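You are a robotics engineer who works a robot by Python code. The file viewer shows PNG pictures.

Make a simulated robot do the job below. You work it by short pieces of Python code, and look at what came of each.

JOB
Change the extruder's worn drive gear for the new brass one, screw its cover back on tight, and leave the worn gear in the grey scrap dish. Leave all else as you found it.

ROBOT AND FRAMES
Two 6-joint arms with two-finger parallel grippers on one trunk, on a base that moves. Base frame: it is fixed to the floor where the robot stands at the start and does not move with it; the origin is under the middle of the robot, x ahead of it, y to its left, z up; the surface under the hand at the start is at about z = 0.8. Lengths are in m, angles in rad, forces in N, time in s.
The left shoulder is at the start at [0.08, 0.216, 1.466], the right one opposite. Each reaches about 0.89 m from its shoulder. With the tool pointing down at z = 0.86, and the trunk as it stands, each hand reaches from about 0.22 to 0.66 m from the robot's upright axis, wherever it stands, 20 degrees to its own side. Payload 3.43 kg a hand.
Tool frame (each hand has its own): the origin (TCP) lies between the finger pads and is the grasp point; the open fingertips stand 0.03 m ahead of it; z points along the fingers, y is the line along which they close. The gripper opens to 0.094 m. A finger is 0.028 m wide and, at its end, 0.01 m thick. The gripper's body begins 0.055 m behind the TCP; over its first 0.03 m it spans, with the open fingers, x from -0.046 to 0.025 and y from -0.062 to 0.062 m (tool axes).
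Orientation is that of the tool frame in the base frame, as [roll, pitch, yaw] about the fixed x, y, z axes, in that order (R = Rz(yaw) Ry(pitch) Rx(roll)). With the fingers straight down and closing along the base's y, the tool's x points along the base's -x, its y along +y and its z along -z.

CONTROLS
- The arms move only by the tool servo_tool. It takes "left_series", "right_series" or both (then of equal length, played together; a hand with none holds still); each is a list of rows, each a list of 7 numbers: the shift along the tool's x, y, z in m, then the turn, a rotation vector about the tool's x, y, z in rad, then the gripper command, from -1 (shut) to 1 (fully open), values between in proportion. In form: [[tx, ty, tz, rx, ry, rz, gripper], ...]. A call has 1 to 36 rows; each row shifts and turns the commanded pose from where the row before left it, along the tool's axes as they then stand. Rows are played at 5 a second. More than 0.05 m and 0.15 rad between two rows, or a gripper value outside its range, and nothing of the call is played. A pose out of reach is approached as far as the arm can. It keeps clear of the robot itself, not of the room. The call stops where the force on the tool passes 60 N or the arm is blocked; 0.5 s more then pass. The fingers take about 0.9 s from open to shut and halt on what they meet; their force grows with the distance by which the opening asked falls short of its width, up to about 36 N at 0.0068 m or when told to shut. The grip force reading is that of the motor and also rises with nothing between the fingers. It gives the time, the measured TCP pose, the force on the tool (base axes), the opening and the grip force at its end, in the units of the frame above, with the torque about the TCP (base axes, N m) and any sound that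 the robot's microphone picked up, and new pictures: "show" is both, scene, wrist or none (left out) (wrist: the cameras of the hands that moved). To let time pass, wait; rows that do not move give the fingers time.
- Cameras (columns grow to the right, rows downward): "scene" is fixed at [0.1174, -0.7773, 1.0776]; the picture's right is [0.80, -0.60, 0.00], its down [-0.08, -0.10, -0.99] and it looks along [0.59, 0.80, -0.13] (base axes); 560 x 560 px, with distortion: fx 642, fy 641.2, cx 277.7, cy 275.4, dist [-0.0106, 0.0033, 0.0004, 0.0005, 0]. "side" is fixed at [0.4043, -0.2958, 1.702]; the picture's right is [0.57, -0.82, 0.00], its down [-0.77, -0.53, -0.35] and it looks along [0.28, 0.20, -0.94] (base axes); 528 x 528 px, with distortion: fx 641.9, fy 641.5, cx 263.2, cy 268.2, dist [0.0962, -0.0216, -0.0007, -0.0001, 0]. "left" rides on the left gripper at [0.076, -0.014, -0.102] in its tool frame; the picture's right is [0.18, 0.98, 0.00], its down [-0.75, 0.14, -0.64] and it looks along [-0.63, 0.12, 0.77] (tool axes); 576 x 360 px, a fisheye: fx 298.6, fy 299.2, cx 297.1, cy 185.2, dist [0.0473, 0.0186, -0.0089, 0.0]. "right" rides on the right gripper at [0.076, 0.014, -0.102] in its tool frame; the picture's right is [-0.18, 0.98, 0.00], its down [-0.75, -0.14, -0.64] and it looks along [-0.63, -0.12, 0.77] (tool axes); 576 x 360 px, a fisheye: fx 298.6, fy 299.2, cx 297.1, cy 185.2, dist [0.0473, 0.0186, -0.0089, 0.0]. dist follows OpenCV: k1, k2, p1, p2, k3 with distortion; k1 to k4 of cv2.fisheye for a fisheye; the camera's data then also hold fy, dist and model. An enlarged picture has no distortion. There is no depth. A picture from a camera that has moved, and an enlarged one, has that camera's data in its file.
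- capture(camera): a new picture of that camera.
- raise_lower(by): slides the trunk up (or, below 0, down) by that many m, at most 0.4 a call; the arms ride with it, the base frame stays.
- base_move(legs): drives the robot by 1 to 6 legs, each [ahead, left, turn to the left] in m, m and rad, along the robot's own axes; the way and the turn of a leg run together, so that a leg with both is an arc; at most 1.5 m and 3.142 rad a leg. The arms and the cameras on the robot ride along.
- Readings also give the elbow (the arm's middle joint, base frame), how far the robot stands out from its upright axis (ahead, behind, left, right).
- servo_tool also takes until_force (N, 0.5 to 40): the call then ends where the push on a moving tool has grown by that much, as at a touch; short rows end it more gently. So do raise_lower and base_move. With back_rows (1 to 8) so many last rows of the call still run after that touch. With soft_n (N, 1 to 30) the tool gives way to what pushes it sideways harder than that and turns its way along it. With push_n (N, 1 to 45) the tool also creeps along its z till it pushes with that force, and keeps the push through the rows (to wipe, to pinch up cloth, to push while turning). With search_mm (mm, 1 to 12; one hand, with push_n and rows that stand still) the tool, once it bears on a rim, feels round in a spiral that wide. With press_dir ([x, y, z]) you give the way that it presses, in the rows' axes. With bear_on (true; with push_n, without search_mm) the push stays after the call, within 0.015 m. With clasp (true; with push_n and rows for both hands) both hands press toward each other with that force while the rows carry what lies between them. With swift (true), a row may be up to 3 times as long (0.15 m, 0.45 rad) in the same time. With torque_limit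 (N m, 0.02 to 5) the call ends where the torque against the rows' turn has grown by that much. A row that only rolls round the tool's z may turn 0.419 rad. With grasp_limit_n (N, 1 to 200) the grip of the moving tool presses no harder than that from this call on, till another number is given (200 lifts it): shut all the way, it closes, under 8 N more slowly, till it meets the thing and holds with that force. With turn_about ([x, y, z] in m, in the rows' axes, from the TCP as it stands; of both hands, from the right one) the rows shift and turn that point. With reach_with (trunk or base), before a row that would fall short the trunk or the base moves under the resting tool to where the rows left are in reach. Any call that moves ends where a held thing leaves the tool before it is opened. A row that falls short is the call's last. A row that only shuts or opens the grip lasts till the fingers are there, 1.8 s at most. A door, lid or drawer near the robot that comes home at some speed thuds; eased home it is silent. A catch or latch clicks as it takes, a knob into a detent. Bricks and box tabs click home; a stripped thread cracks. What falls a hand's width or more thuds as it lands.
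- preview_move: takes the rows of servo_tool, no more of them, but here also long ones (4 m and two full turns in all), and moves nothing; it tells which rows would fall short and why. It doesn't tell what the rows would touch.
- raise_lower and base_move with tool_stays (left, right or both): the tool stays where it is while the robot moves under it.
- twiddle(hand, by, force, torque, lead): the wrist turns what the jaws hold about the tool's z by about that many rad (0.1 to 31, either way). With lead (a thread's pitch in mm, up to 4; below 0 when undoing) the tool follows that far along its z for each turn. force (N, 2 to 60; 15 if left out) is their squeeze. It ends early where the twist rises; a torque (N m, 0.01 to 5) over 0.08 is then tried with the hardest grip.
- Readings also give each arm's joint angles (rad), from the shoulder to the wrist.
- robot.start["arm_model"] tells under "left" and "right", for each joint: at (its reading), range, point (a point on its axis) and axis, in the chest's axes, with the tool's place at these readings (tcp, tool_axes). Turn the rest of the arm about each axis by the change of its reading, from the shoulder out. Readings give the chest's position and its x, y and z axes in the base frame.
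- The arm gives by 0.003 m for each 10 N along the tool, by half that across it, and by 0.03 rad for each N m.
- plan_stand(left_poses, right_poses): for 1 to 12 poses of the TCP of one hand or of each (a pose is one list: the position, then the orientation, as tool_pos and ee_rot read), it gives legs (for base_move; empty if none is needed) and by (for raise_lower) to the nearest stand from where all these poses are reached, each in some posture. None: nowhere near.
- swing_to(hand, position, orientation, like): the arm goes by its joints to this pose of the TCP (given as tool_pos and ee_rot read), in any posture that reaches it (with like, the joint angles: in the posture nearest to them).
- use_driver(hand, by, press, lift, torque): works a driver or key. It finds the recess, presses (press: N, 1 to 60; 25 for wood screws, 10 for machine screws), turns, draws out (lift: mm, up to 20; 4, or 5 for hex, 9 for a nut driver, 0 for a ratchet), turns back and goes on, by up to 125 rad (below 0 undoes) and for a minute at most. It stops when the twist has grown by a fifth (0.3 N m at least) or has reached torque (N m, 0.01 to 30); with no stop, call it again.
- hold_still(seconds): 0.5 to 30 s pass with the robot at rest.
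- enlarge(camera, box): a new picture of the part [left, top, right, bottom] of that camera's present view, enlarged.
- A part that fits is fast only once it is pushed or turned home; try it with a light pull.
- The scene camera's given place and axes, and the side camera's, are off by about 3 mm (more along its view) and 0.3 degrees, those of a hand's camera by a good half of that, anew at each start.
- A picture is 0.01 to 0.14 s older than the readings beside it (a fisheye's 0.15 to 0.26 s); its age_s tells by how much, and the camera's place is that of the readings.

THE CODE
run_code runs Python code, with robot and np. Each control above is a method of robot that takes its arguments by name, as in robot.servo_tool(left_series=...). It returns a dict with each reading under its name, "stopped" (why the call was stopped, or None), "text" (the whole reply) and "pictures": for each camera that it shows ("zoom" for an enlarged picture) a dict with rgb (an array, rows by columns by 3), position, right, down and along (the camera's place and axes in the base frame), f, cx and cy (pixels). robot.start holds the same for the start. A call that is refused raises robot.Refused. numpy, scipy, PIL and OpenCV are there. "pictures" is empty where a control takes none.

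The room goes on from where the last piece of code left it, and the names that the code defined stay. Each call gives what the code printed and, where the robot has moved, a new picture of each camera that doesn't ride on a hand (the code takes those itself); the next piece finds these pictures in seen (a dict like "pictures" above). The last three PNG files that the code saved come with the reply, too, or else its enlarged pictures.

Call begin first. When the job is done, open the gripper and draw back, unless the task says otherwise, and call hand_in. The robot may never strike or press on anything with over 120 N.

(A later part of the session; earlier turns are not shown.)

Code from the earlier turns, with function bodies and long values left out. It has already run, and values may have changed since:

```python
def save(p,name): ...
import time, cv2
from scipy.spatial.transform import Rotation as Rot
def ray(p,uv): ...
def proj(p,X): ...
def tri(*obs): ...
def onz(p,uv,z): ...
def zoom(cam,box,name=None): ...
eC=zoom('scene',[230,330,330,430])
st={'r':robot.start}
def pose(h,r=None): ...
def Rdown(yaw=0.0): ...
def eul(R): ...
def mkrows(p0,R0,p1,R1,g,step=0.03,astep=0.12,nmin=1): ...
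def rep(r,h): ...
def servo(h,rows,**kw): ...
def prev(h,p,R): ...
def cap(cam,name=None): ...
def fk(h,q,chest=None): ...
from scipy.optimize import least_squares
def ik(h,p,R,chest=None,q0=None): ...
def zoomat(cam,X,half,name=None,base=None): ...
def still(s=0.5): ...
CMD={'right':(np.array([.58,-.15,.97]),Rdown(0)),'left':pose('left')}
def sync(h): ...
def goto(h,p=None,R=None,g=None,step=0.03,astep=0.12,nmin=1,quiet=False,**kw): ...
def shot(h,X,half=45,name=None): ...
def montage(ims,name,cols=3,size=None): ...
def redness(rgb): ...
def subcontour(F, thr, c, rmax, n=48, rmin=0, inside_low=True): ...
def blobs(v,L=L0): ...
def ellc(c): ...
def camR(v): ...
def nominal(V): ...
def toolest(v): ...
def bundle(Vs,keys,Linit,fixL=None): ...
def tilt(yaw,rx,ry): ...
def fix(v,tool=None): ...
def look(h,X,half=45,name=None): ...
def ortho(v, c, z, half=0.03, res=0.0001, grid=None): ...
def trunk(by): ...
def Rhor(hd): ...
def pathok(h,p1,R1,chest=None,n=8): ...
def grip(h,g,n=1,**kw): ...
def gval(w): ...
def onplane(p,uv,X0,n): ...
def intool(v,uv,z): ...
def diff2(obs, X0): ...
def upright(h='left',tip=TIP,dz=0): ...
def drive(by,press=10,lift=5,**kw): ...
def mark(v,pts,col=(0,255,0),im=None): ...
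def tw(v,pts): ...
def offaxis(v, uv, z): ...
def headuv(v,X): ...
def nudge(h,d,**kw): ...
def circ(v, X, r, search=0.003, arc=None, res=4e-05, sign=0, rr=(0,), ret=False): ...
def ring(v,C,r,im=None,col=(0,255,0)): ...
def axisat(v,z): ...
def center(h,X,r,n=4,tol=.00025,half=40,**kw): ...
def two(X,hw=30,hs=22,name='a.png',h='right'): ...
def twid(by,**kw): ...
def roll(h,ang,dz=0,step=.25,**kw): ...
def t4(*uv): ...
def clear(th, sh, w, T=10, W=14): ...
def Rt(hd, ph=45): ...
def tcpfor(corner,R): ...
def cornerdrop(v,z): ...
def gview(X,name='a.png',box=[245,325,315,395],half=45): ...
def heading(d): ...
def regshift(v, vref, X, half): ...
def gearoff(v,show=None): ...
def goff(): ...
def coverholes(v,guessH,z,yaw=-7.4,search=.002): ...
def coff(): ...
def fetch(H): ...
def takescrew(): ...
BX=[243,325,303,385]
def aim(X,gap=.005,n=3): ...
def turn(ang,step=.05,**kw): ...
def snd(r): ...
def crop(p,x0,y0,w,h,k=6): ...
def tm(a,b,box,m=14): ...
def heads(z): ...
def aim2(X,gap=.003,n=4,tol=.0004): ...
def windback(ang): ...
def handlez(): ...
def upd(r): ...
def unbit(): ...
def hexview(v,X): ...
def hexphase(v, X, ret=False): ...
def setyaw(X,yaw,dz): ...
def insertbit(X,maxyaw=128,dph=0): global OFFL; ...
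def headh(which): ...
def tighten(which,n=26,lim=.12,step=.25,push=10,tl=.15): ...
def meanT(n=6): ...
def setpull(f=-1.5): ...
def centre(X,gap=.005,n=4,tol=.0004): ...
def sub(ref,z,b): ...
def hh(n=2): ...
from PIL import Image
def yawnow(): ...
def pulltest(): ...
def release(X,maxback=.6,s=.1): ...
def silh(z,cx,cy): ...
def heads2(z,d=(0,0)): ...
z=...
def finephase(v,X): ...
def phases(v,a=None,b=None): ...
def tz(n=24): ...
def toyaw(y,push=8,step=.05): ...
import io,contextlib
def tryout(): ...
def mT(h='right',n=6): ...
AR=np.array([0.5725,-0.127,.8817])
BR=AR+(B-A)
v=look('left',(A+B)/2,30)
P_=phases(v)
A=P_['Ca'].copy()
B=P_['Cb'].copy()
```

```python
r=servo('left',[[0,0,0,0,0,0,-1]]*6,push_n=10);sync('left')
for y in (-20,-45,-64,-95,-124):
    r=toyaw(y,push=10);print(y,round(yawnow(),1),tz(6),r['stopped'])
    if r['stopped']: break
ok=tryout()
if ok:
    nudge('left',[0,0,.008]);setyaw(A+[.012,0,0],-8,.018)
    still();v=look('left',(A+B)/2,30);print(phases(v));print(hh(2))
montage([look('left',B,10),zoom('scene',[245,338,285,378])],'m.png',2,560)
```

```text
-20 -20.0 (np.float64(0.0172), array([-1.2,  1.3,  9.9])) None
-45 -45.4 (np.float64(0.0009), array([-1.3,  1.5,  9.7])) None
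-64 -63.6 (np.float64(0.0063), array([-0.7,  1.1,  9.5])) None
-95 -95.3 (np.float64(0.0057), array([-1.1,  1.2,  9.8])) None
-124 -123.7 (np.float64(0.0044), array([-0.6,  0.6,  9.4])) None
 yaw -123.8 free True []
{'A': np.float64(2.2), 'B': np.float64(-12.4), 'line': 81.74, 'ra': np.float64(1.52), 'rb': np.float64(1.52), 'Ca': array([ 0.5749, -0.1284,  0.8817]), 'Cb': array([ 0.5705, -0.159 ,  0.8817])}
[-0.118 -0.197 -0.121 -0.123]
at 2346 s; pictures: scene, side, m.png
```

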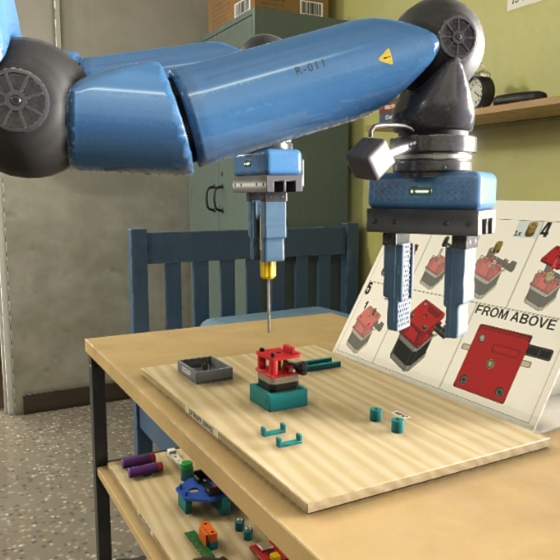

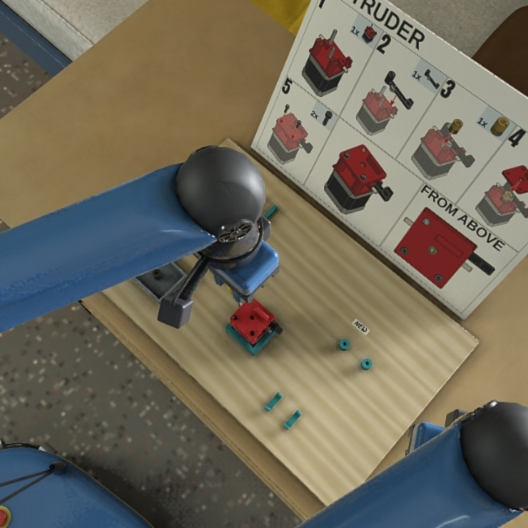

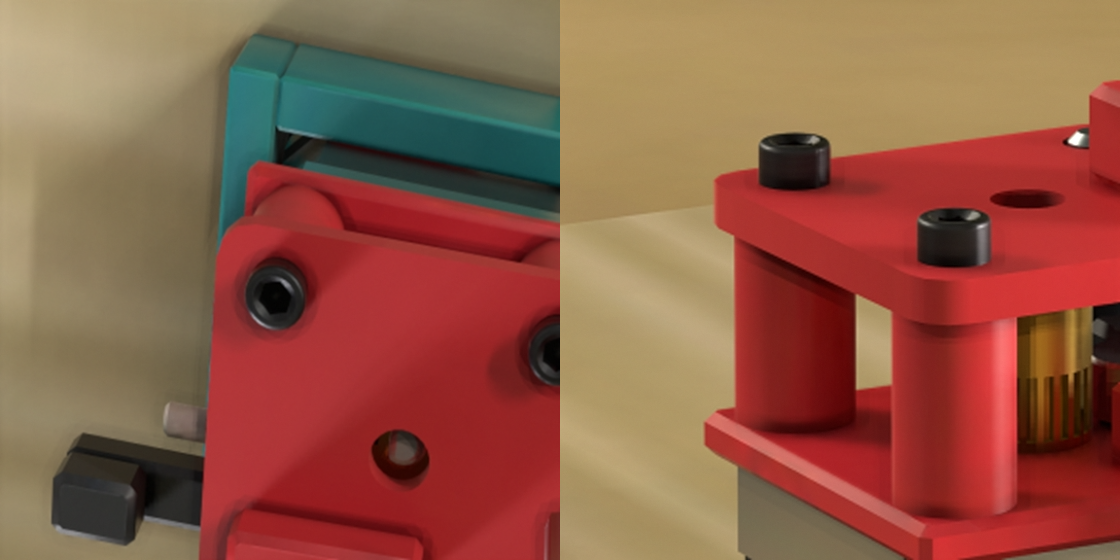

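```python
P_=phases(v);A=P_['Ca'].copy();B=P_['Cb'].copy()
ph=insertbit(A,maxyaw=20,dph=1)
r=servo('left',[[0,0,0,0,0,0,-1]]*6,push_n=10);sync('left')
for y in (-20,-64,-124):
    r=toyaw(y,push=10);print(y,round(yawnow(),1),tz(6),r['stopped'])
    if r['stopped']: break
ok=tryout()
if ok:
    nudge('left',[0,0,.008]);setyaw(A+[.012,0,0],-8,.018)
    still();v=look('left',(A+B)/2,30);print(phases(v));print(hh(2))
montage([look('left',(A+B)/2,30),zoom('scene',[245,338,285,378])],'m.png',2,560)
```

```text
phase 54.0 yaw 1.0 [ 0.5749 -0.1284  0.8817]
  off [ -1.04  -0.14 -10.08] 54.0 1.13
  off [ 0.49 -0.36 -9.77] 54.0 1.13
  off [-0.28 -0.13 -9.29] 54.0 1.09
left pos [ 0.5721 -0.1278  1.0019] rot [-3.141  0.009 -3.123] F [0.0, 0.5, 0.3] T [0.01, 0.06, 0.03] open 0.0186 gf 36.5 stop stopped in row 16 (left hand): the force on the tool changed by as much as was asked; the commanded pose now lies on the row's line, as far along as the tool got
    err mm [-1.1  1.   3.5] ang 0.0091
  tip under head top mm 2.8 [-0.7, 0.4, 1.2]
-20 -20.0 (np.float64(0.0022), array([-1.3,  1. ,  9.7])) None
-64 -64.3 (np.float64(0.0184), array([-1.8,  0.5, 10.1])) None
-124 -123.7 (np.float64(0.0089), array([-2.4,  1. ,  9.7])) None
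 yaw -124.1 free True []
{'A': np.float64(-17.7), 'B': np.float64(-12.2), 'line': 82.03, 'ra': np.float64(1.52), 'rb': np.float64(1.52), 'Ca': array([ 0.5733, -0.128 ,  0.8817]), 'Cb': array([ 0.5691, -0.1586,  0.8817])}
[-0.147 -0.26  -0.169 -0.149]
at 2402 s; pictures: scene, side, m.png
```

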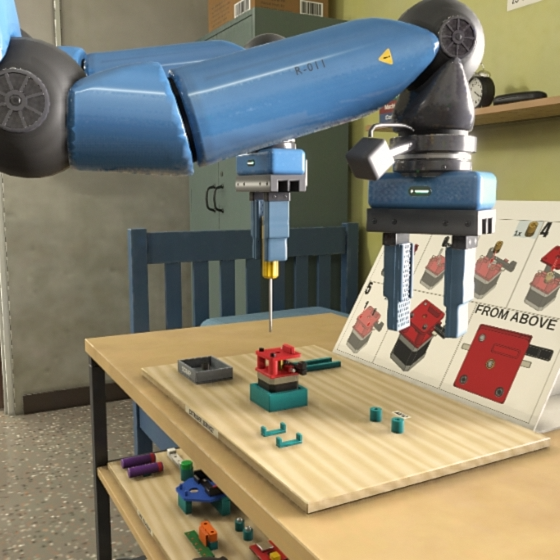

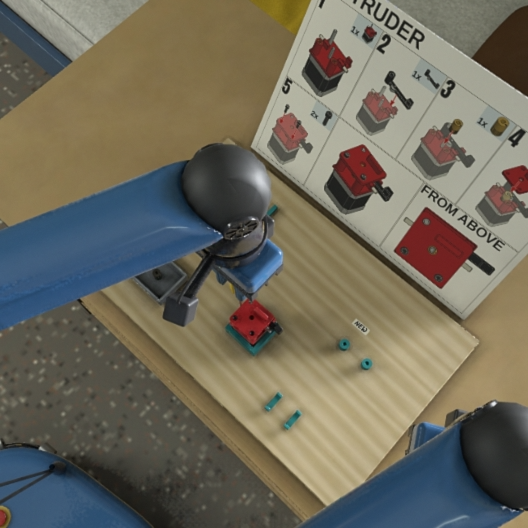

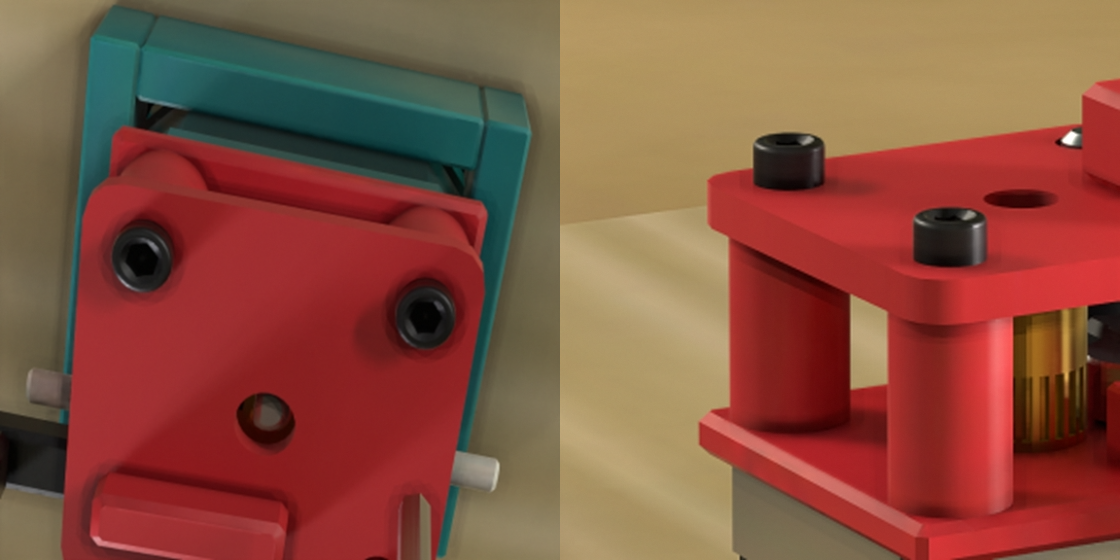

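```python
PB=[((112,200,140,232),.8555),((195,255,225,280),.8555),((124,255,146,280),.844),((190,290,240,312),.844),((345,268,372,292),.844),((318,212,352,242),.861),((280,194,318,215),.864),((120,205,160,226),.8555)]
def cen(b): return ((b[0]+b[2])/2,(b[1]+b[3])/2)
def rigid(z):
    X0=[onz(eC,cen(b),h) for b,h in PB];X0=np.array([np.array(x).ravel()[:3] for x in X0])
    D=np.array([sub(eC,z,b) for b,h in PB]);c=X0.mean(0)
    def mv(X,p):
        R=Rot.from_euler('z',p[2]*.01).as_matrix();return (X-c)@R.T+c+[p[0]*.001,p[1]*.001,0]
    f=lambda p:(np.array(proj(z,mv(X0,p)))-np.array(proj(eC,X0))-D).ravel()
    s=least_squares(f,[0,0,0],loss='soft_l1',f_scale=.1)
    h0=heads2(eC);h1=heads2(z,(2,-1));out=[]
    for k in (0,4):
        X=np.array(onz(eC,(h0[k],(h0[k+1]+h0[k+2])/2),.8795)).ravel()[:3][None]
        d=(np.array(proj(z,mv(X,s.x)))-np.array(proj(eC,X))).ravel()
        out+=[round(-(h1[k+1]-h0[k+1]-d[1])*.222,3),round(-(h1[k+2]-h0[k+2]-d[1])*.222,3),round((h1[k]-h0[k]-d[0])*.222,2)]
    return np.round(s.x,2),round(np.sqrt(np.mean(s.fun**2)),2),[float(o) for o in out]
print('t1908',rigid(z))
for i in range(3):
    zn=zoom('scene',[233+.06*i,330+.06*i,333+.06*i,430+.06*i]);print('now',rigid(zn))
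im=eC['rgb'].copy()
for b,h in PB: cv2.rectangle(im,b[:2],b[2:],(0,255,0),1)
Image.fromarray(np.hstack([im,zn['rgb']])).save('m.png')
```

```text
t1908 (array([ 4.34, -0.42,  0.2 ]), np.float64(0.12), [-0.018, -0.049, 0.01, -0.054, -0.018, 0.07])
now (array([ 5.  , -0.83,  0.24]), np.float64(0.16), [-0.04, -0.069, -0.01, -0.078, -0.043, 0.06])
now (array([ 5.  , -0.83,  0.24]), np.float64(0.17), [-0.042, -0.069, -0.01, -0.076, -0.043, 0.06])
now (array([ 5.  , -0.83,  0.24]), np.float64(0.16), [-0.039, -0.07, -0.01, -0.075, -0.037, 0.06])
at 2402 s; pictures: m.png
```

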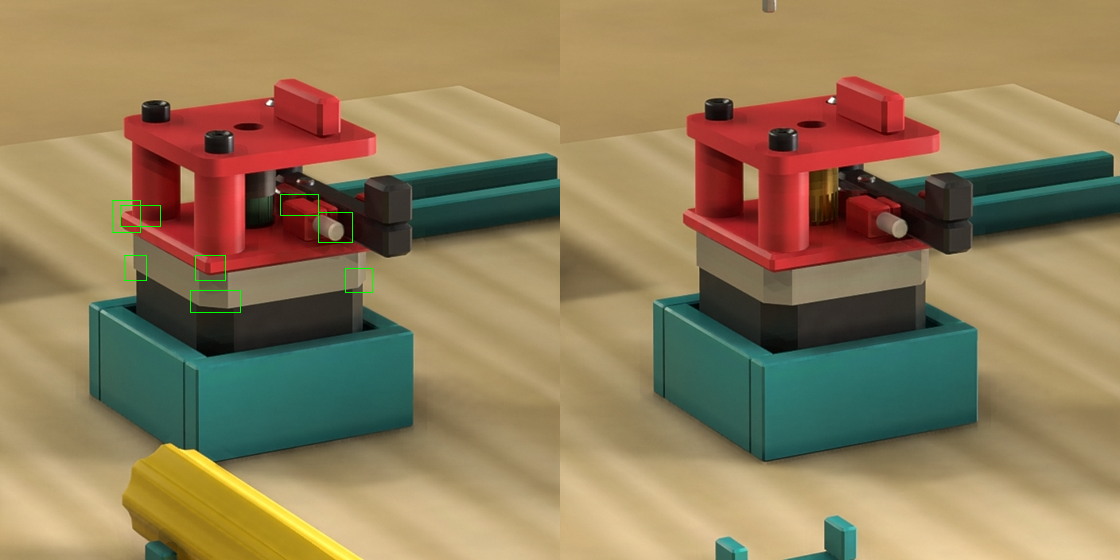

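```python
def report():
    global A,B
    setyaw(A+[.012,0,0],-8,.018)
    still();v=look('left',(A+B)/2,30);P_=phases(v);A=P_['Ca'].copy();B=P_['Cb'].copy()
    print(P_['A'],P_['B'],P_['line'],A,B,rigid(zoom('scene',[233,330,333,430])));return v
def onepass(X,n=4,push=10,step=.1):
    ph=insertbit(X,maxyaw=128,dph=0);y0=yawnow()
    if pose('left')[0][2]>1.0035: print('not in');return False
    r=servo('left',[[0,0,0,0,0,0,-1]]*6,push_n=push);sync('left')
    for k in range(1,n+1):
        r=toyaw(y0-60*k-5,push=push,step=step);print(k,round(yawnow(),1),tz(5),r['stopped'])
        if r['stopped']: return False
    ok=tryout()
    k=0
    while not ok and k<5 and yawnow()>-190:
        toyaw(yawnow()-12,push=6);ok=tryout();k+=1
    if ok: nudge('left',[0,0,.008])
    return ok
v=report()
ok=onepass(A)
if ok: v=report()
montage([look('left',(A+B)/2,30),zoom('scene',[245,338,285,378])],'m.png',2,560)
```

```text
-17.9 -12.1 82.06 [ 0.5732 -0.1279  0.8817] [ 0.569  -0.1585  0.8817] (array([ 5.  , -0.83,  0.24]), np.float64(0.16), [-0.038, -0.071, -0.01, -0.076, -0.042, 0.06])
phase 32.0 yaw 98.0 [ 0.5732 -0.1279  0.8817]
  off [ 0.28 -0.1  -9.06] 32.0 0.91
  tip under head top mm 3.3 [-0.1, 0.5, 2.1]
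1 33.5 (np.float64(0.0211), array([0.4, 0.5, 8.5])) None
2 -26.8 (np.float64(0.0288), array([-0.2,  0.7,  9.7])) None
3 -86.9 (np.float64(0.0115), array([ 0. ,  0.5, 10.1])) None
4 -147.0 (np.float64(-0.0021), array([-0.2,  0.8,  9.9])) None
 yaw -147.3 free False []
 yaw -159.3 free False []
 yaw -171.1 free True []
6.4 -12.2 82.01 [ 0.5736 -0.1282  0.8817] [ 0.5693 -0.1588  0.8817] (array([ 4.95, -0.81,  0.24]), np.float64(0.16), [-0.08, -0.084, -0.0, -0.076, -0.045, 0.05])
at 2472 s; pictures: scene, side, m.png
```

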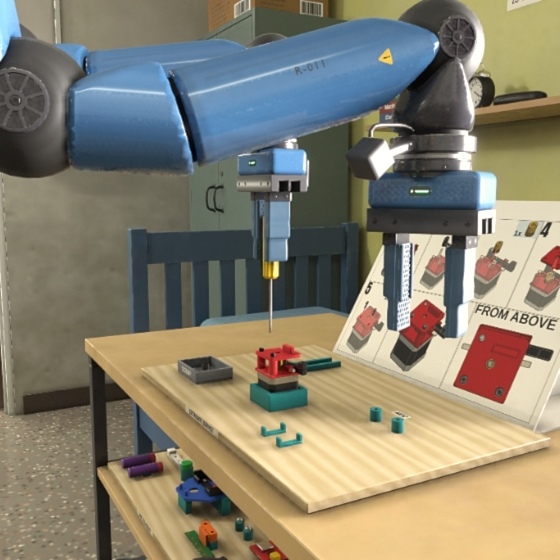

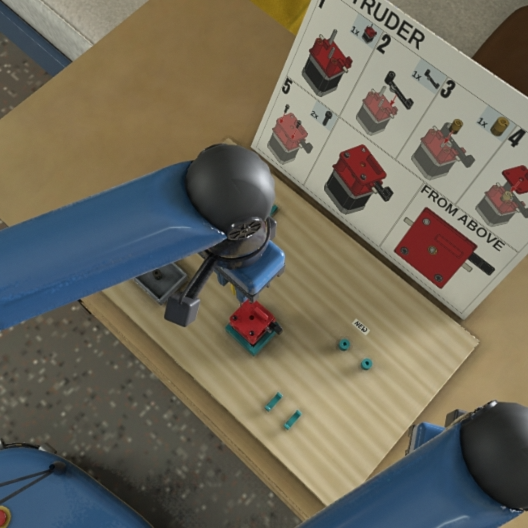

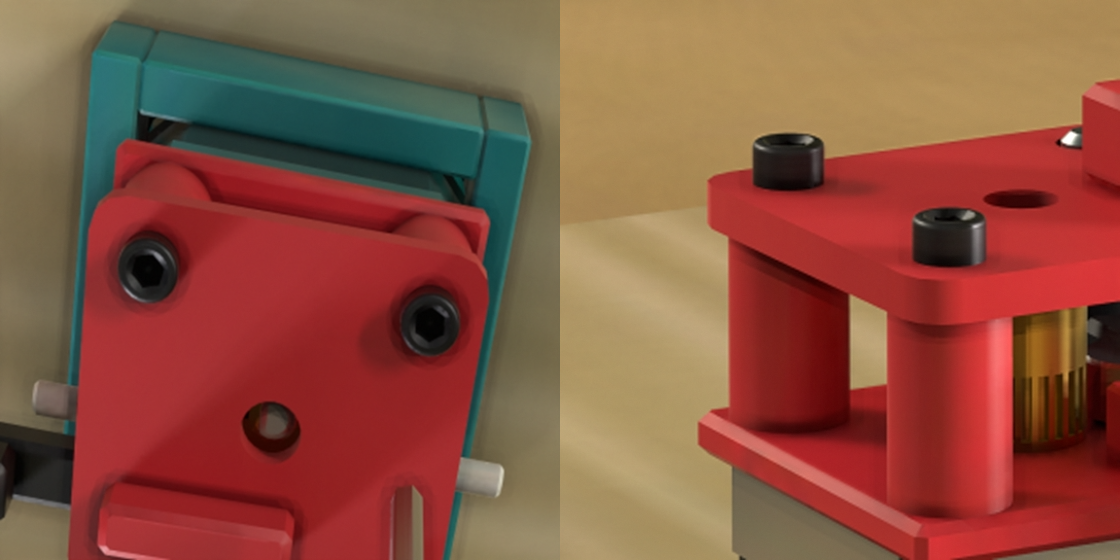

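```python
def onepass(X,n=4,push=10,step=.1,m=8):
    with contextlib.redirect_stdout(io.StringIO()) as f: ph=insertbit(X,maxyaw=128,dph=0)
    y0=yawnow()
    if pose('left')[0][2]>1.0035: print('not in',f.getvalue());return False
    r=servo('left',[[0,0,0,0,0,0,-1]]*6,push_n=push);sync('left');T=[]
    for k in range(1,2*n+1):
        r=toyaw(y0-30*k-5,push=push,step=step);T.append(float(tz(m)[0]))
        if r['stopped']: print(T,r['stopped']);return False
    print('from',round(y0),'torques',T,'mean',round(np.mean(T),4))
    ok=tryout()
    k=0
    while not ok and k<6 and yawnow()>-187:
        toyaw(yawnow()-10,push=6);ok=tryout();k+=1
    if ok: nudge('left',[0,0,.008])
    return ok
for i in range(2):
    ok=onepass(A)
    if not ok: break
    v=report()
montage([look('left',(A+B)/2,30),zoom('scene',[245,338,285,378])],'m.png',2,560)
```

```text
from 124 torques [-0.0072, -0.0007, -0.0051, 0.0125, 0.0029, 0.0134, -0.0132, 0.0058] mean 0.0011
 yaw -121.6 free True []
0.4 -11.7 81.49 [ 0.574  -0.1288  0.8817] [ 0.5694 -0.1593  0.8817] (array([ 5.13, -1.09, -0.47]), np.float64(0.12), [-0.054, -0.08, 0.0, -0.067, -0.036, 0.02])
from 118 torques [-0.0104, -0.0025, -0.0011, 0.0228, -0.0045, 0.0173, -0.011, 0.0148] mean 0.0032
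 yaw -126.9 free True []
-4.1 -11.6 81.15 [ 0.574  -0.1281  0.8817] [ 0.5692 -0.1587  0.8817] (array([ 5.29, -1.24, -0.96]), np.float64(0.11), [-0.054, -0.074, 0.01, -0.072, -0.034, 0.01])
at 2644 s; pictures: scene, side, m.png
```

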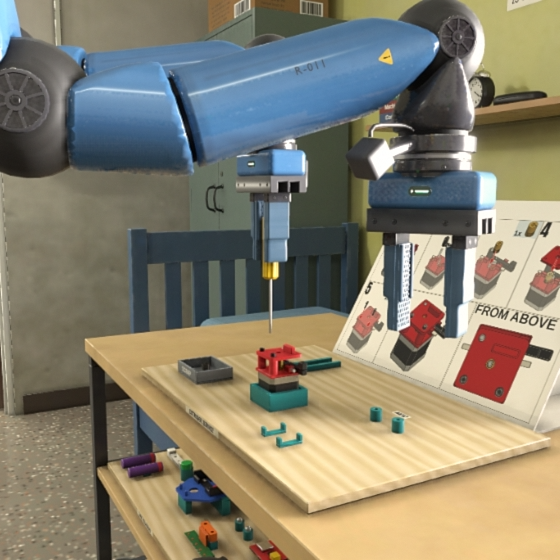

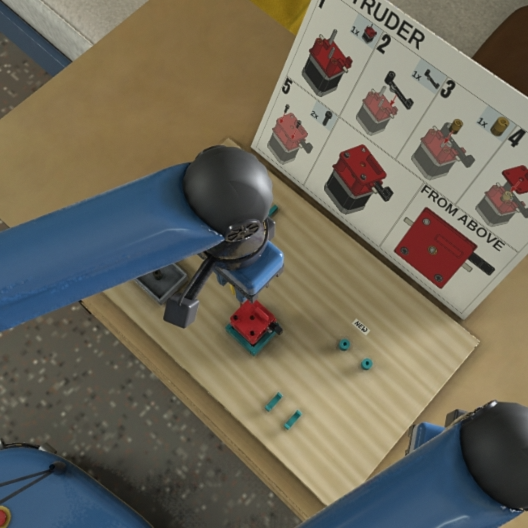

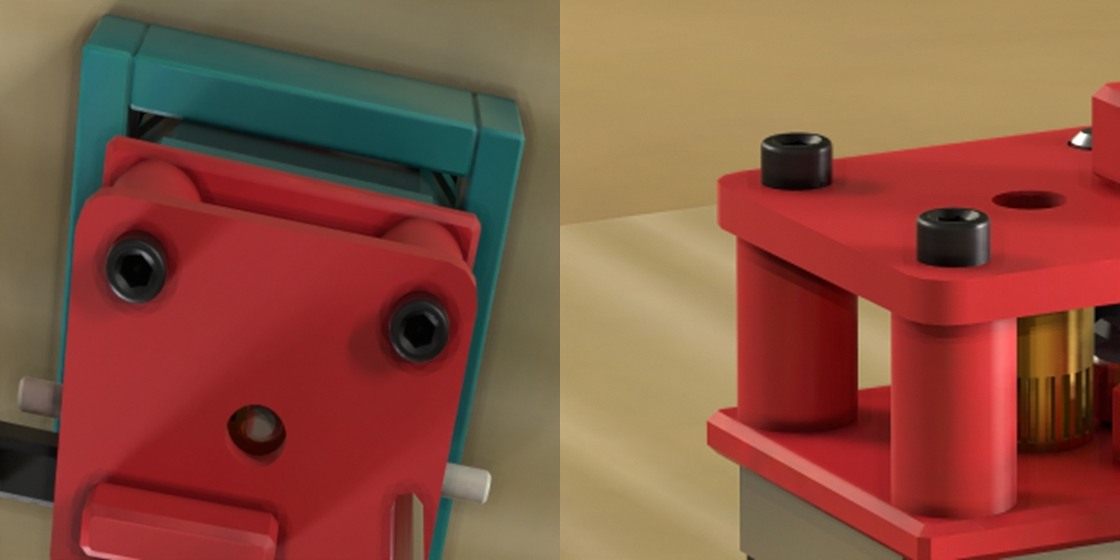

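```python
nudge('left',[0,0,.002])
goto('left',[0.58,0.11,1.02],Rdown(0),quiet=True)
sync('right')
def fingers_on(X,yaw=60):
    X=np.array(X,float)
    goto('right',[X[0],X[1],.955],Rdown(np.radians(yaw)),g=gval(.0125),quiet=True)
    goto('right',[X[0],X[1],.92],quiet=True)
    v,C=center('right',X,.0031,n=4,tol=.0005,arc=120,sign=1,search=.0035)
    r=nudge('right',[0,0,.9087-CMD['right'][0][2]],step=.001,until_force=2.5,quiet=False)
    v,C=center('right',C,.0031,n=4,tol=.0005,arc=100,sign=1,search=.0025)
    r=still();rep(r,'right');return C
AR=A+[-.0005,.0005,0];BR=B+[-.0005,.0005,0]
C=fingers_on(AR,60)
montage([look('right',C,30),zoom('scene',BX)],'m.png',2,560)
```

```text
off mm [ 1.58 -1.45] tool [ 0.5712 -0.127   0.9201] seen [ 0.5727 -0.1283  0.8817]
  off mm [-0.11  0.13] tool [ 0.5732 -0.1277  0.9201] seen [ 0.5731 -0.1274  0.8817]
right pos [ 0.5732 -0.1289  0.9095] rot [ 3.138  0.005 -2.098] F [-0.3, -0.8, 0.1] T [-0.01, 0.0, -0.01] open 0.013 gf 0.0 stop None
    err mm [-1.7  0.   0.8] ang 0.0071
  off mm [-3.03 -0.2 ] tool [ 0.5736 -0.129   0.9093] seen [ 0.5705 -0.129   0.8817]
  off mm [2.1  0.55] tool [ 0.5721 -0.1288  0.9089] seen [ 0.5742 -0.1281  0.8817]
  off mm [1.18 1.29] tool [ 0.574  -0.1289  0.91  ] seen [ 0.5751 -0.1275  0.8817]
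  off mm [-0.85 -0.76] tool [ 0.5741 -0.1277  0.909 ] seen [ 0.5732 -0.1284  0.8817]
right pos [ 0.5746 -0.1281  0.9088] rot [ 3.138  0.005 -2.098] F [0.0, -0.1, -0.1] T [0.0, 0.02, -0.02] open 0.013 gf 0.1 stop None
at 2658 s; pictures: scene, side, m.png
```

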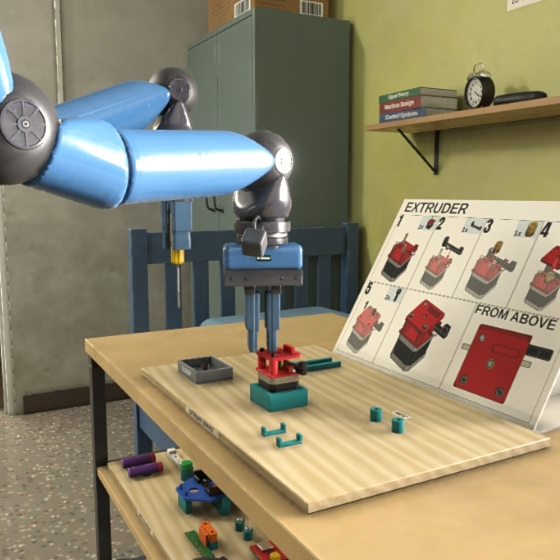

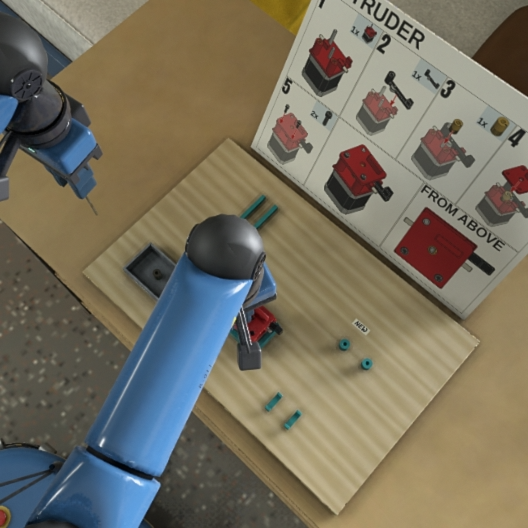

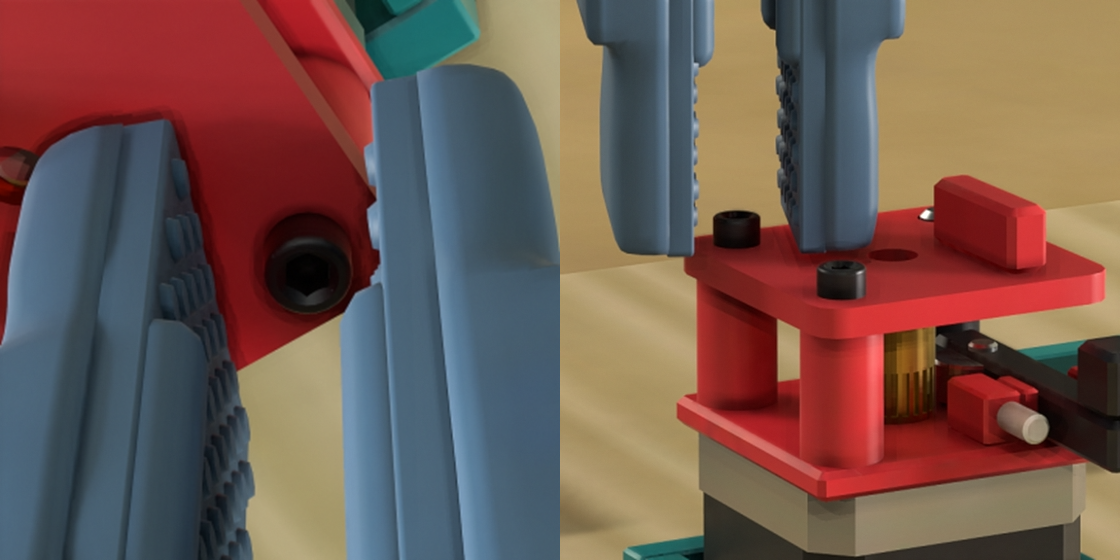

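```python
nudge('right',[-.0012,.0005,0],nmin=2)
r=grip('right',-1,3,grasp_limit_n=15)
F,T=mT(n=4);print(F,T,st['r']['right_opening'])
if np.linalg.norm(F[:2])>1.2: nudge('right',[F[0]*.0002,F[1]*.0002,0],nmin=2);print(mT(n=4))
v_a=look('right',AR,12)
r=roll('right',1.2,step=.4,torque_limit=.05);rep(r,'right');print(heading(-pose('right')[1][:2,0]))
print(mT(n=4))
v_b=look('right',AR,12)
g=lambda v:dict(v,rgb=np.clip(255*(v['rgb']/255.)**.55,0,255).astype(np.uint8))
montage([g(v_a),g(v_b),zoom('scene',BX)],'m.png',3,500)
```

```text
right pos [ 0.5721 -0.1277  0.9084] rot [ 3.14   0.003 -2.1  ] F [1.4, -0.2, 0.8] T [-0.04, -0.03, -0.06] open 0.0054 gf 13.7 stop None
[ 0.9 -0.9  0.6] [-0.042 -0.028 -0.028] 0.0053
(array([ 0.9, -1.1,  0.5]), array([-0.035, -0.03 , -0.023]))
right pos [ 0.5726 -0.1279  0.9099] rot [-3.139  0.004  2.99 ] F [1.1, -1.9, 1.7] T [-0.07, -0.04, 0.02] open 0.0054 gf 13.5 stop None
-8.685619255883848
(array([ 1.2, -2.2,  1.3]), array([-0.07 , -0.025,  0.015]))
at 2668 s; pictures: scene, side, m.png
```

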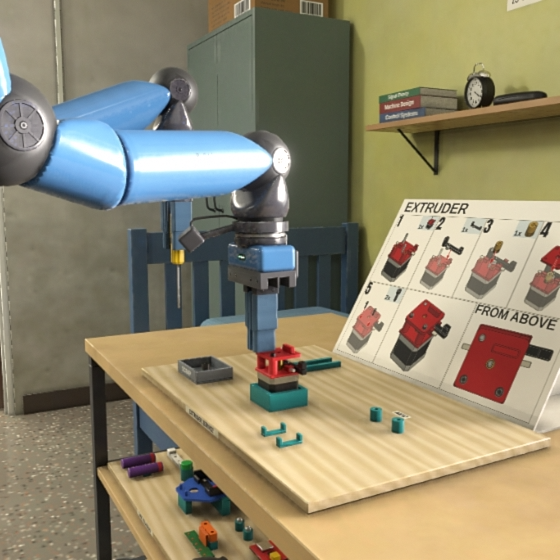

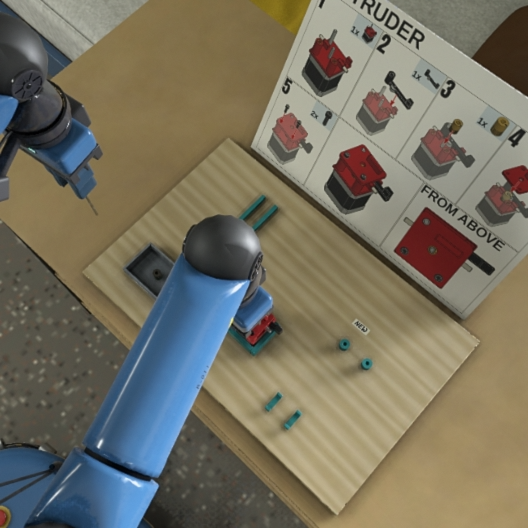

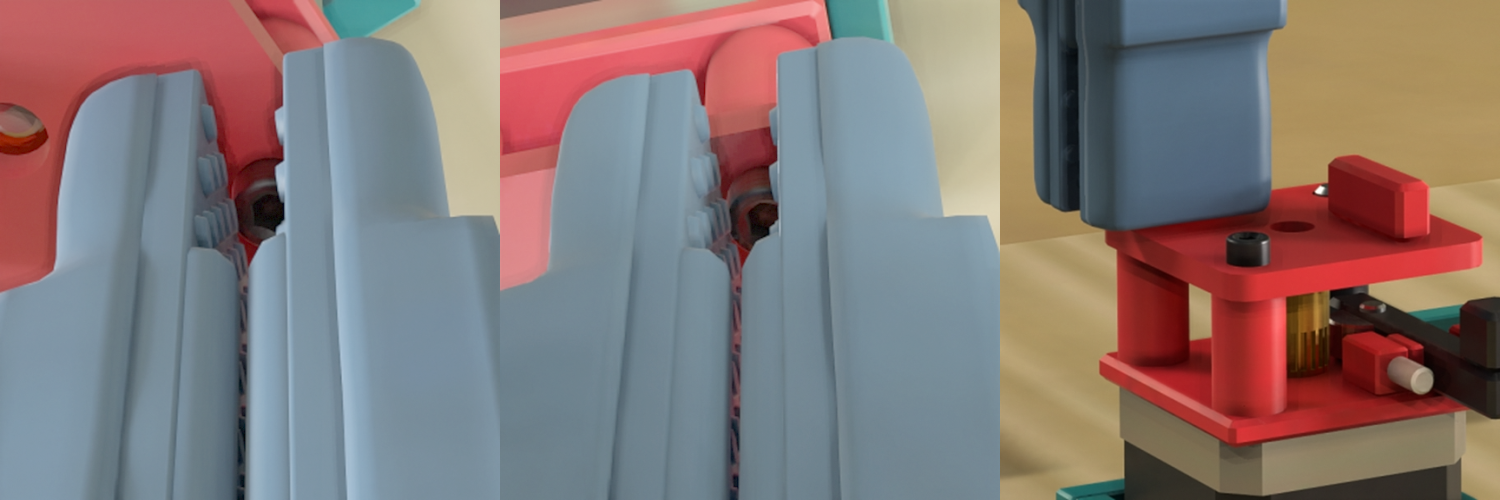

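```python
nudge('right',[.0003,-.0005,-.0006],nmin=2)
r=grip('right',-1,4,grasp_limit_n=200);print(mT(n=4))
v_c=look('right',AR,12)
r=roll('right',.52,step=.13,torque_limit=.12);rep(r,'right');print(mT(n=8))
v_d=look('right',AR,12)
def crp(v):
    u,w=np.array(proj(v,[AR])).ravel()[:2].astype(int);c=v['rgb'][w-70:w+70,u-70:u+70]
    return cv2.resize(np.clip(255*(c/110.)**.7,0,255).astype(np.uint8),None,fx=3,fy=3,interpolation=cv2.INTER_CUBIC)
Image.fromarray(np.hstack([crp(x) for x in (v_a,v_b,v_c,v_d)])).save('m.png')
```

```text
right pos [ 0.5728 -0.128   0.9098] rot [-3.139  0.002  2.992] F [-0.7, 0.1, 1.4] T [0.0, -0.01, -0.02] open 0.0048 gf 36.0 stop None
(array([-0.2, -0.1,  1.2]), array([0.005, 0.02 , 0.015]))
right pos [ 0.573  -0.1271  0.9086] rot [-3.14   0.002  2.472] F [1.0, -2.8, 1.9] T [-0.08, -0.02, 0.08] open 0.005 gf 36.1 stop None
(array([ 1.3, -1.9,  1.4]), array([-0.066, -0.036,  0.031]))
at 2677 s; pictures: scene, side, m.png
```

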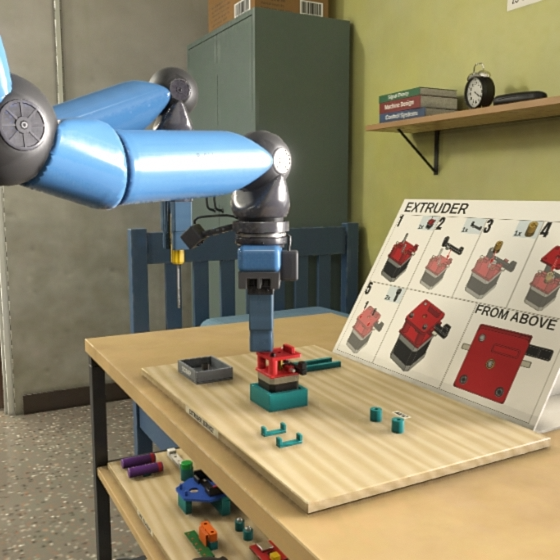

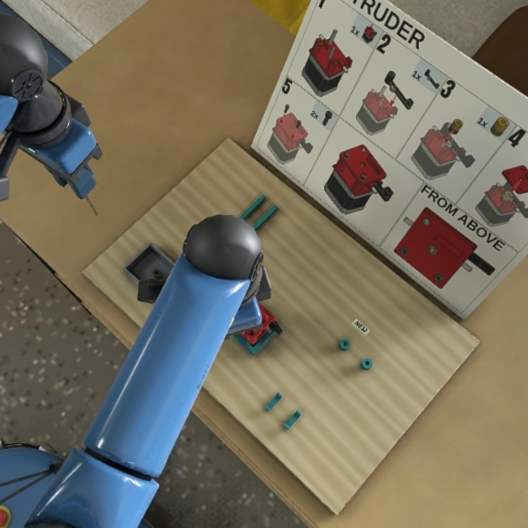

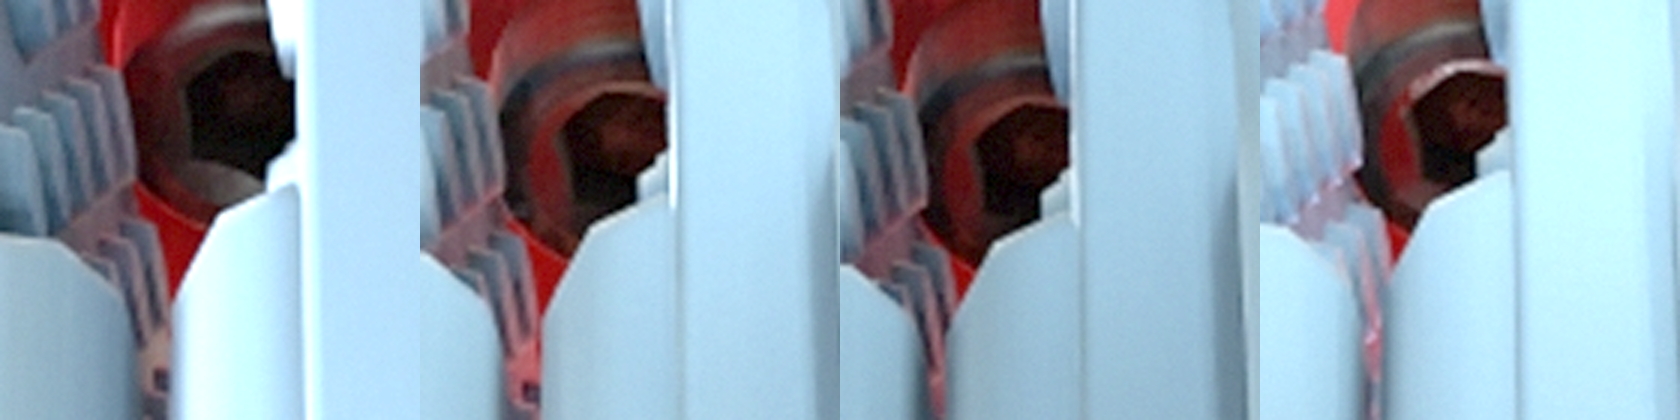

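```python
ims=[crp(v_d)]
def relieve(h='right'):
    for i in range(2):
        r=still(.5);F=np.array(r[h+'_mean force'])
        if np.linalg.norm(F[:2])<1.0: break
        nudge(h,[F[0]*.00025,F[1]*.00025,0],nmin=2)
for i in range(7):
    relieve()
    r=roll('right',.26,step=.065,torque_limit=.1)
    F,T=mT(n=12)
    print(i,round(heading(-pose('right')[1][:2,0]),1),'now',r['right_torque'][2],F,T,r['right_opening'],r['right_tool_pos'],r['stopped'])
    ims.append(crp(look('right',AR,12)))
    if r['stopped'] or T[2]>.1: break
while len(ims)<8: ims.append(ims[0]*0)
Image.fromarray(np.vstack([np.hstack(ims[:4]),np.hstack(ims[4:8])])).save('m.png')
```

```text
0 -43.0 now 0.04 [-0.6 -0.1  1.1] [0.001 0.014 0.012] 0.005 [0.5731, -0.1271, 0.9086] stopped in row 3 (right hand): the torque grew by the amount asked; the commanded pose is now the measured one
at 2686 s; pictures: scene, side, m.png
```

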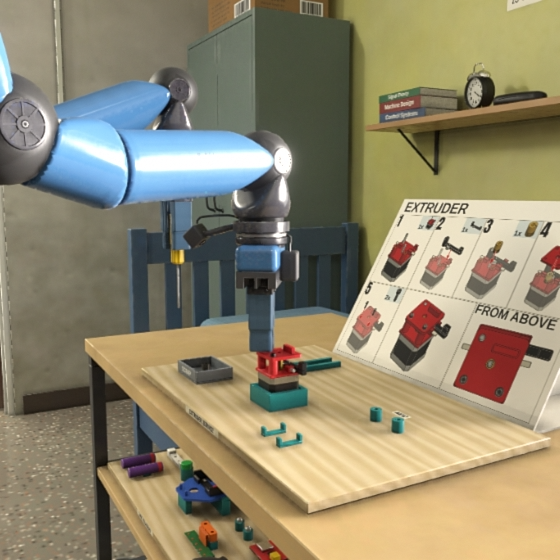

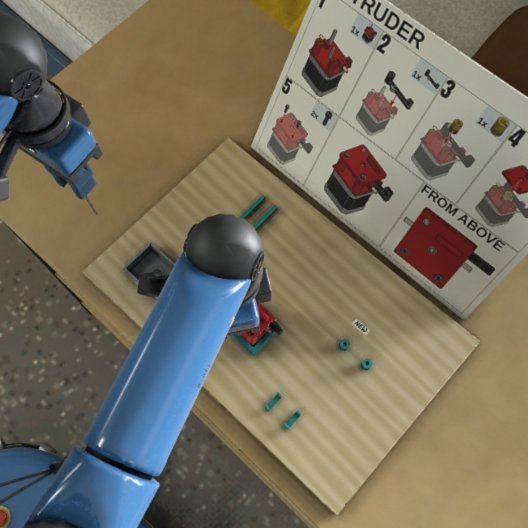

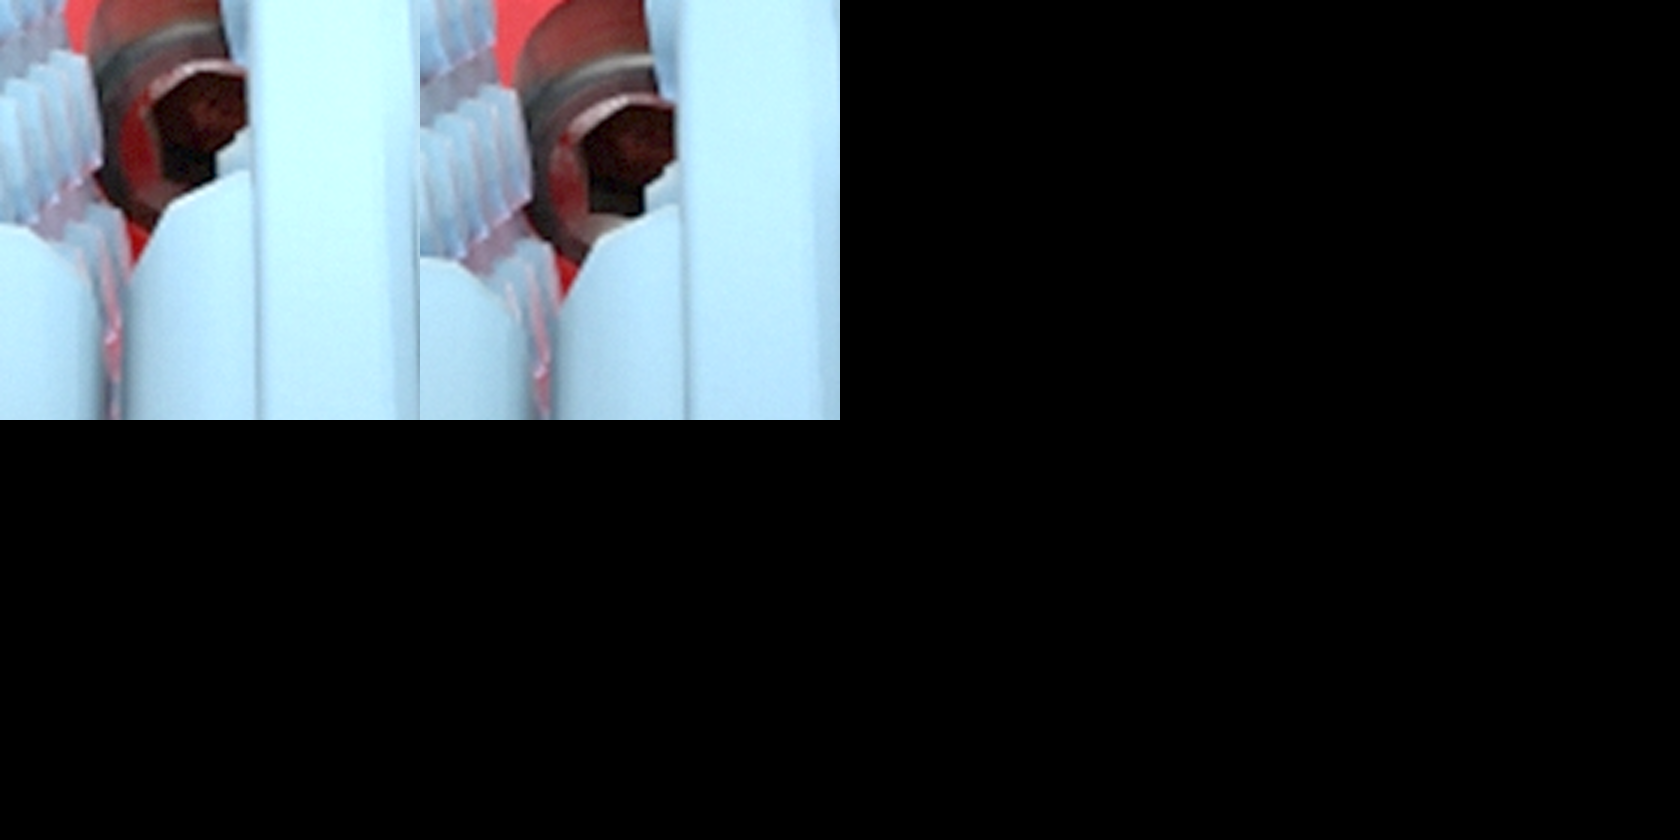

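```python
ims=[crp(look('right',AR,12))]
for tl in (.1,.15,.15,.2):
    relieve()
    y0=heading(-pose('right')[1][:2,0])
    r=roll('right',.26,step=.065,torque_limit=tl)
    F,T=mT(n=6)
    print(tl,'turned',round(y0-heading(-pose('right')[1][:2,0]),1),'now',r['right_torque'][2],F,T,r['right_opening'],r['right_tool_pos'],r['stopped'])
    ims.append(crp(look('right',AR,12)))
    if not r['stopped']: break
while len(ims)<4: ims.append(ims[0]*0)
Image.fromarray(np.hstack(ims)).save('m.png')
zoom('scene',BX,'a.png');
```

```text
0.1 turned 14.7 now 0.08 [-0.7 -0.3  0.8] [-0.007  0.023  0.048] 0.005 [0.5732, -0.1271, 0.9086] None
at 2691 s; pictures: scene, side, m.png, a.png
```

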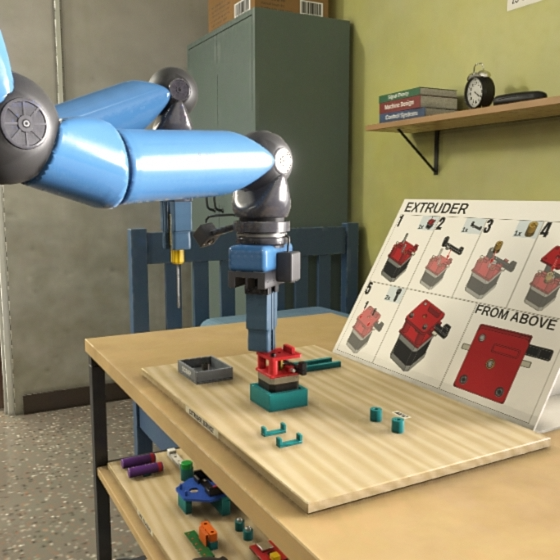

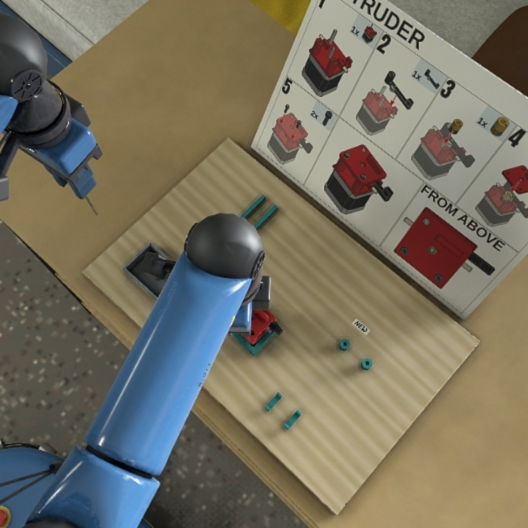

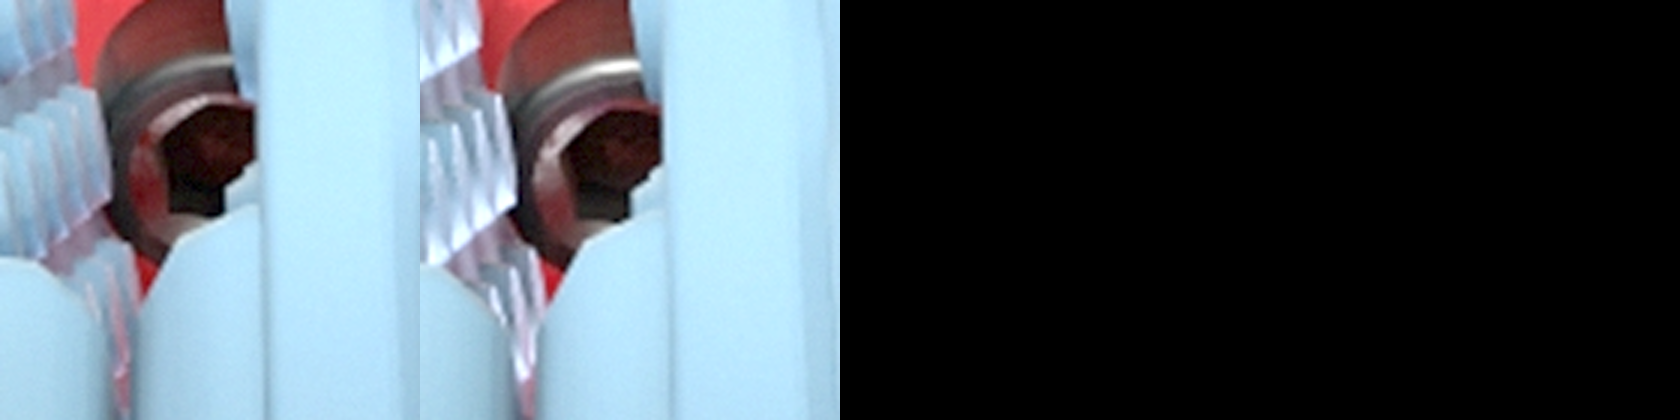

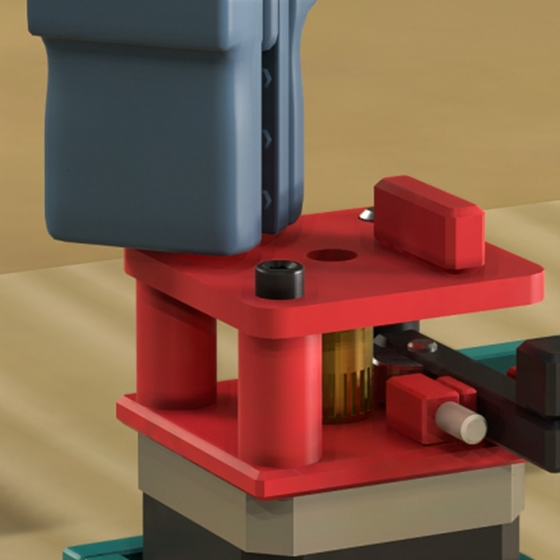

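```python
ims=[crp(look('right',AR,12))]
for i in range(5):
    if st['r']['right_joint angles'][6]>2.7: break
    relieve()
    y0=heading(-pose('right')[1][:2,0])
    r=roll('right',.26,step=.065,torque_limit=.2)
    F,T=mT(n=6)
    print('turned',round(y0-heading(-pose('right')[1][:2,0]),1),'now',r['right_torque'][2],F,T,r['right_opening'],r['right_tool_pos'],r['stopped'])
    ims.append(crp(look('right',AR,12)))
    if r['stopped']: break
def letgo():
    grip('right',gval(.014),4)
    r=nudge('right',[0,0,.014],step=.002,until_force=3)
    goto('right',[AR[0],AR[1]-.008,.945],Rdown(np.radians(-8)),g=gval(.06),quiet=True)
    still();v=look('right',(AR+BR)/2,40);print('now',phases(v,AR,BR));print(rigid(zoom('scene',[233,330,333,430])));return v
v=letgo()
while len(ims)<6: ims.append(ims[0]*0)
Image.fromarray(np.vstack([np.hstack(ims[:3]),np.hstack(ims[3:6])])).save('m.png')
montage([v,zoom('scene',BX)],'a.png',2,560)
```

```text
turned 15.1 now 0.08 [-0.8 -0.1  0.9] [-0.013  0.038  0.04 ] 0.0052 [0.5731, -0.127, 0.9086] None
turned 14.5 now 0.06 [-0.5  0.3  0.9] [-0.01   0.032  0.05 ] 0.0051 [0.5733, -0.1269, 0.9086] None
turned 15.2 now 0.04 [0.5 1.7 1.2] [0.072 0.003 0.022] 0.0053 [0.5733, -0.1269, 0.9086] None
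turned 14.8 now -0.03 [-0.8 -0.2  1. ] [ 0.007 -0.008 -0.04 ] 0.0051 [0.573, -0.1272, 0.9086] None
turned 15.0 now 0.09 [ 1.3 -0.1  1.3] [-0.025 -0.038  0.062] 0.005 [0.5731, -0.127, 0.9086] None
right pos [ 0.5738 -0.1269  0.9089] rot [3.138 0.001 0.833] F [1.1, 0.4, -0.3] T [-0.01, -0.01, 0.04] open 0.014 gf 0.1 stop None
now {'A': np.float64(0.8), 'B': np.float64(-12.5), 'line': 81.16, 'ra': np.float64(1.52), 'rb': np.float64(1.51), 'Ca': array([ 0.5729, -0.1271,  0.8817]), 'Cb': array([ 0.5682, -0.1573,  0.8817])}
(array([ 5.23, -1.07, -1.24]), np.float64(0.11), [-0.14, -0.091, -0.0, -0.073, -0.029, -0.01])
at 2726 s; pictures: scene, side, m.png, a.png
```

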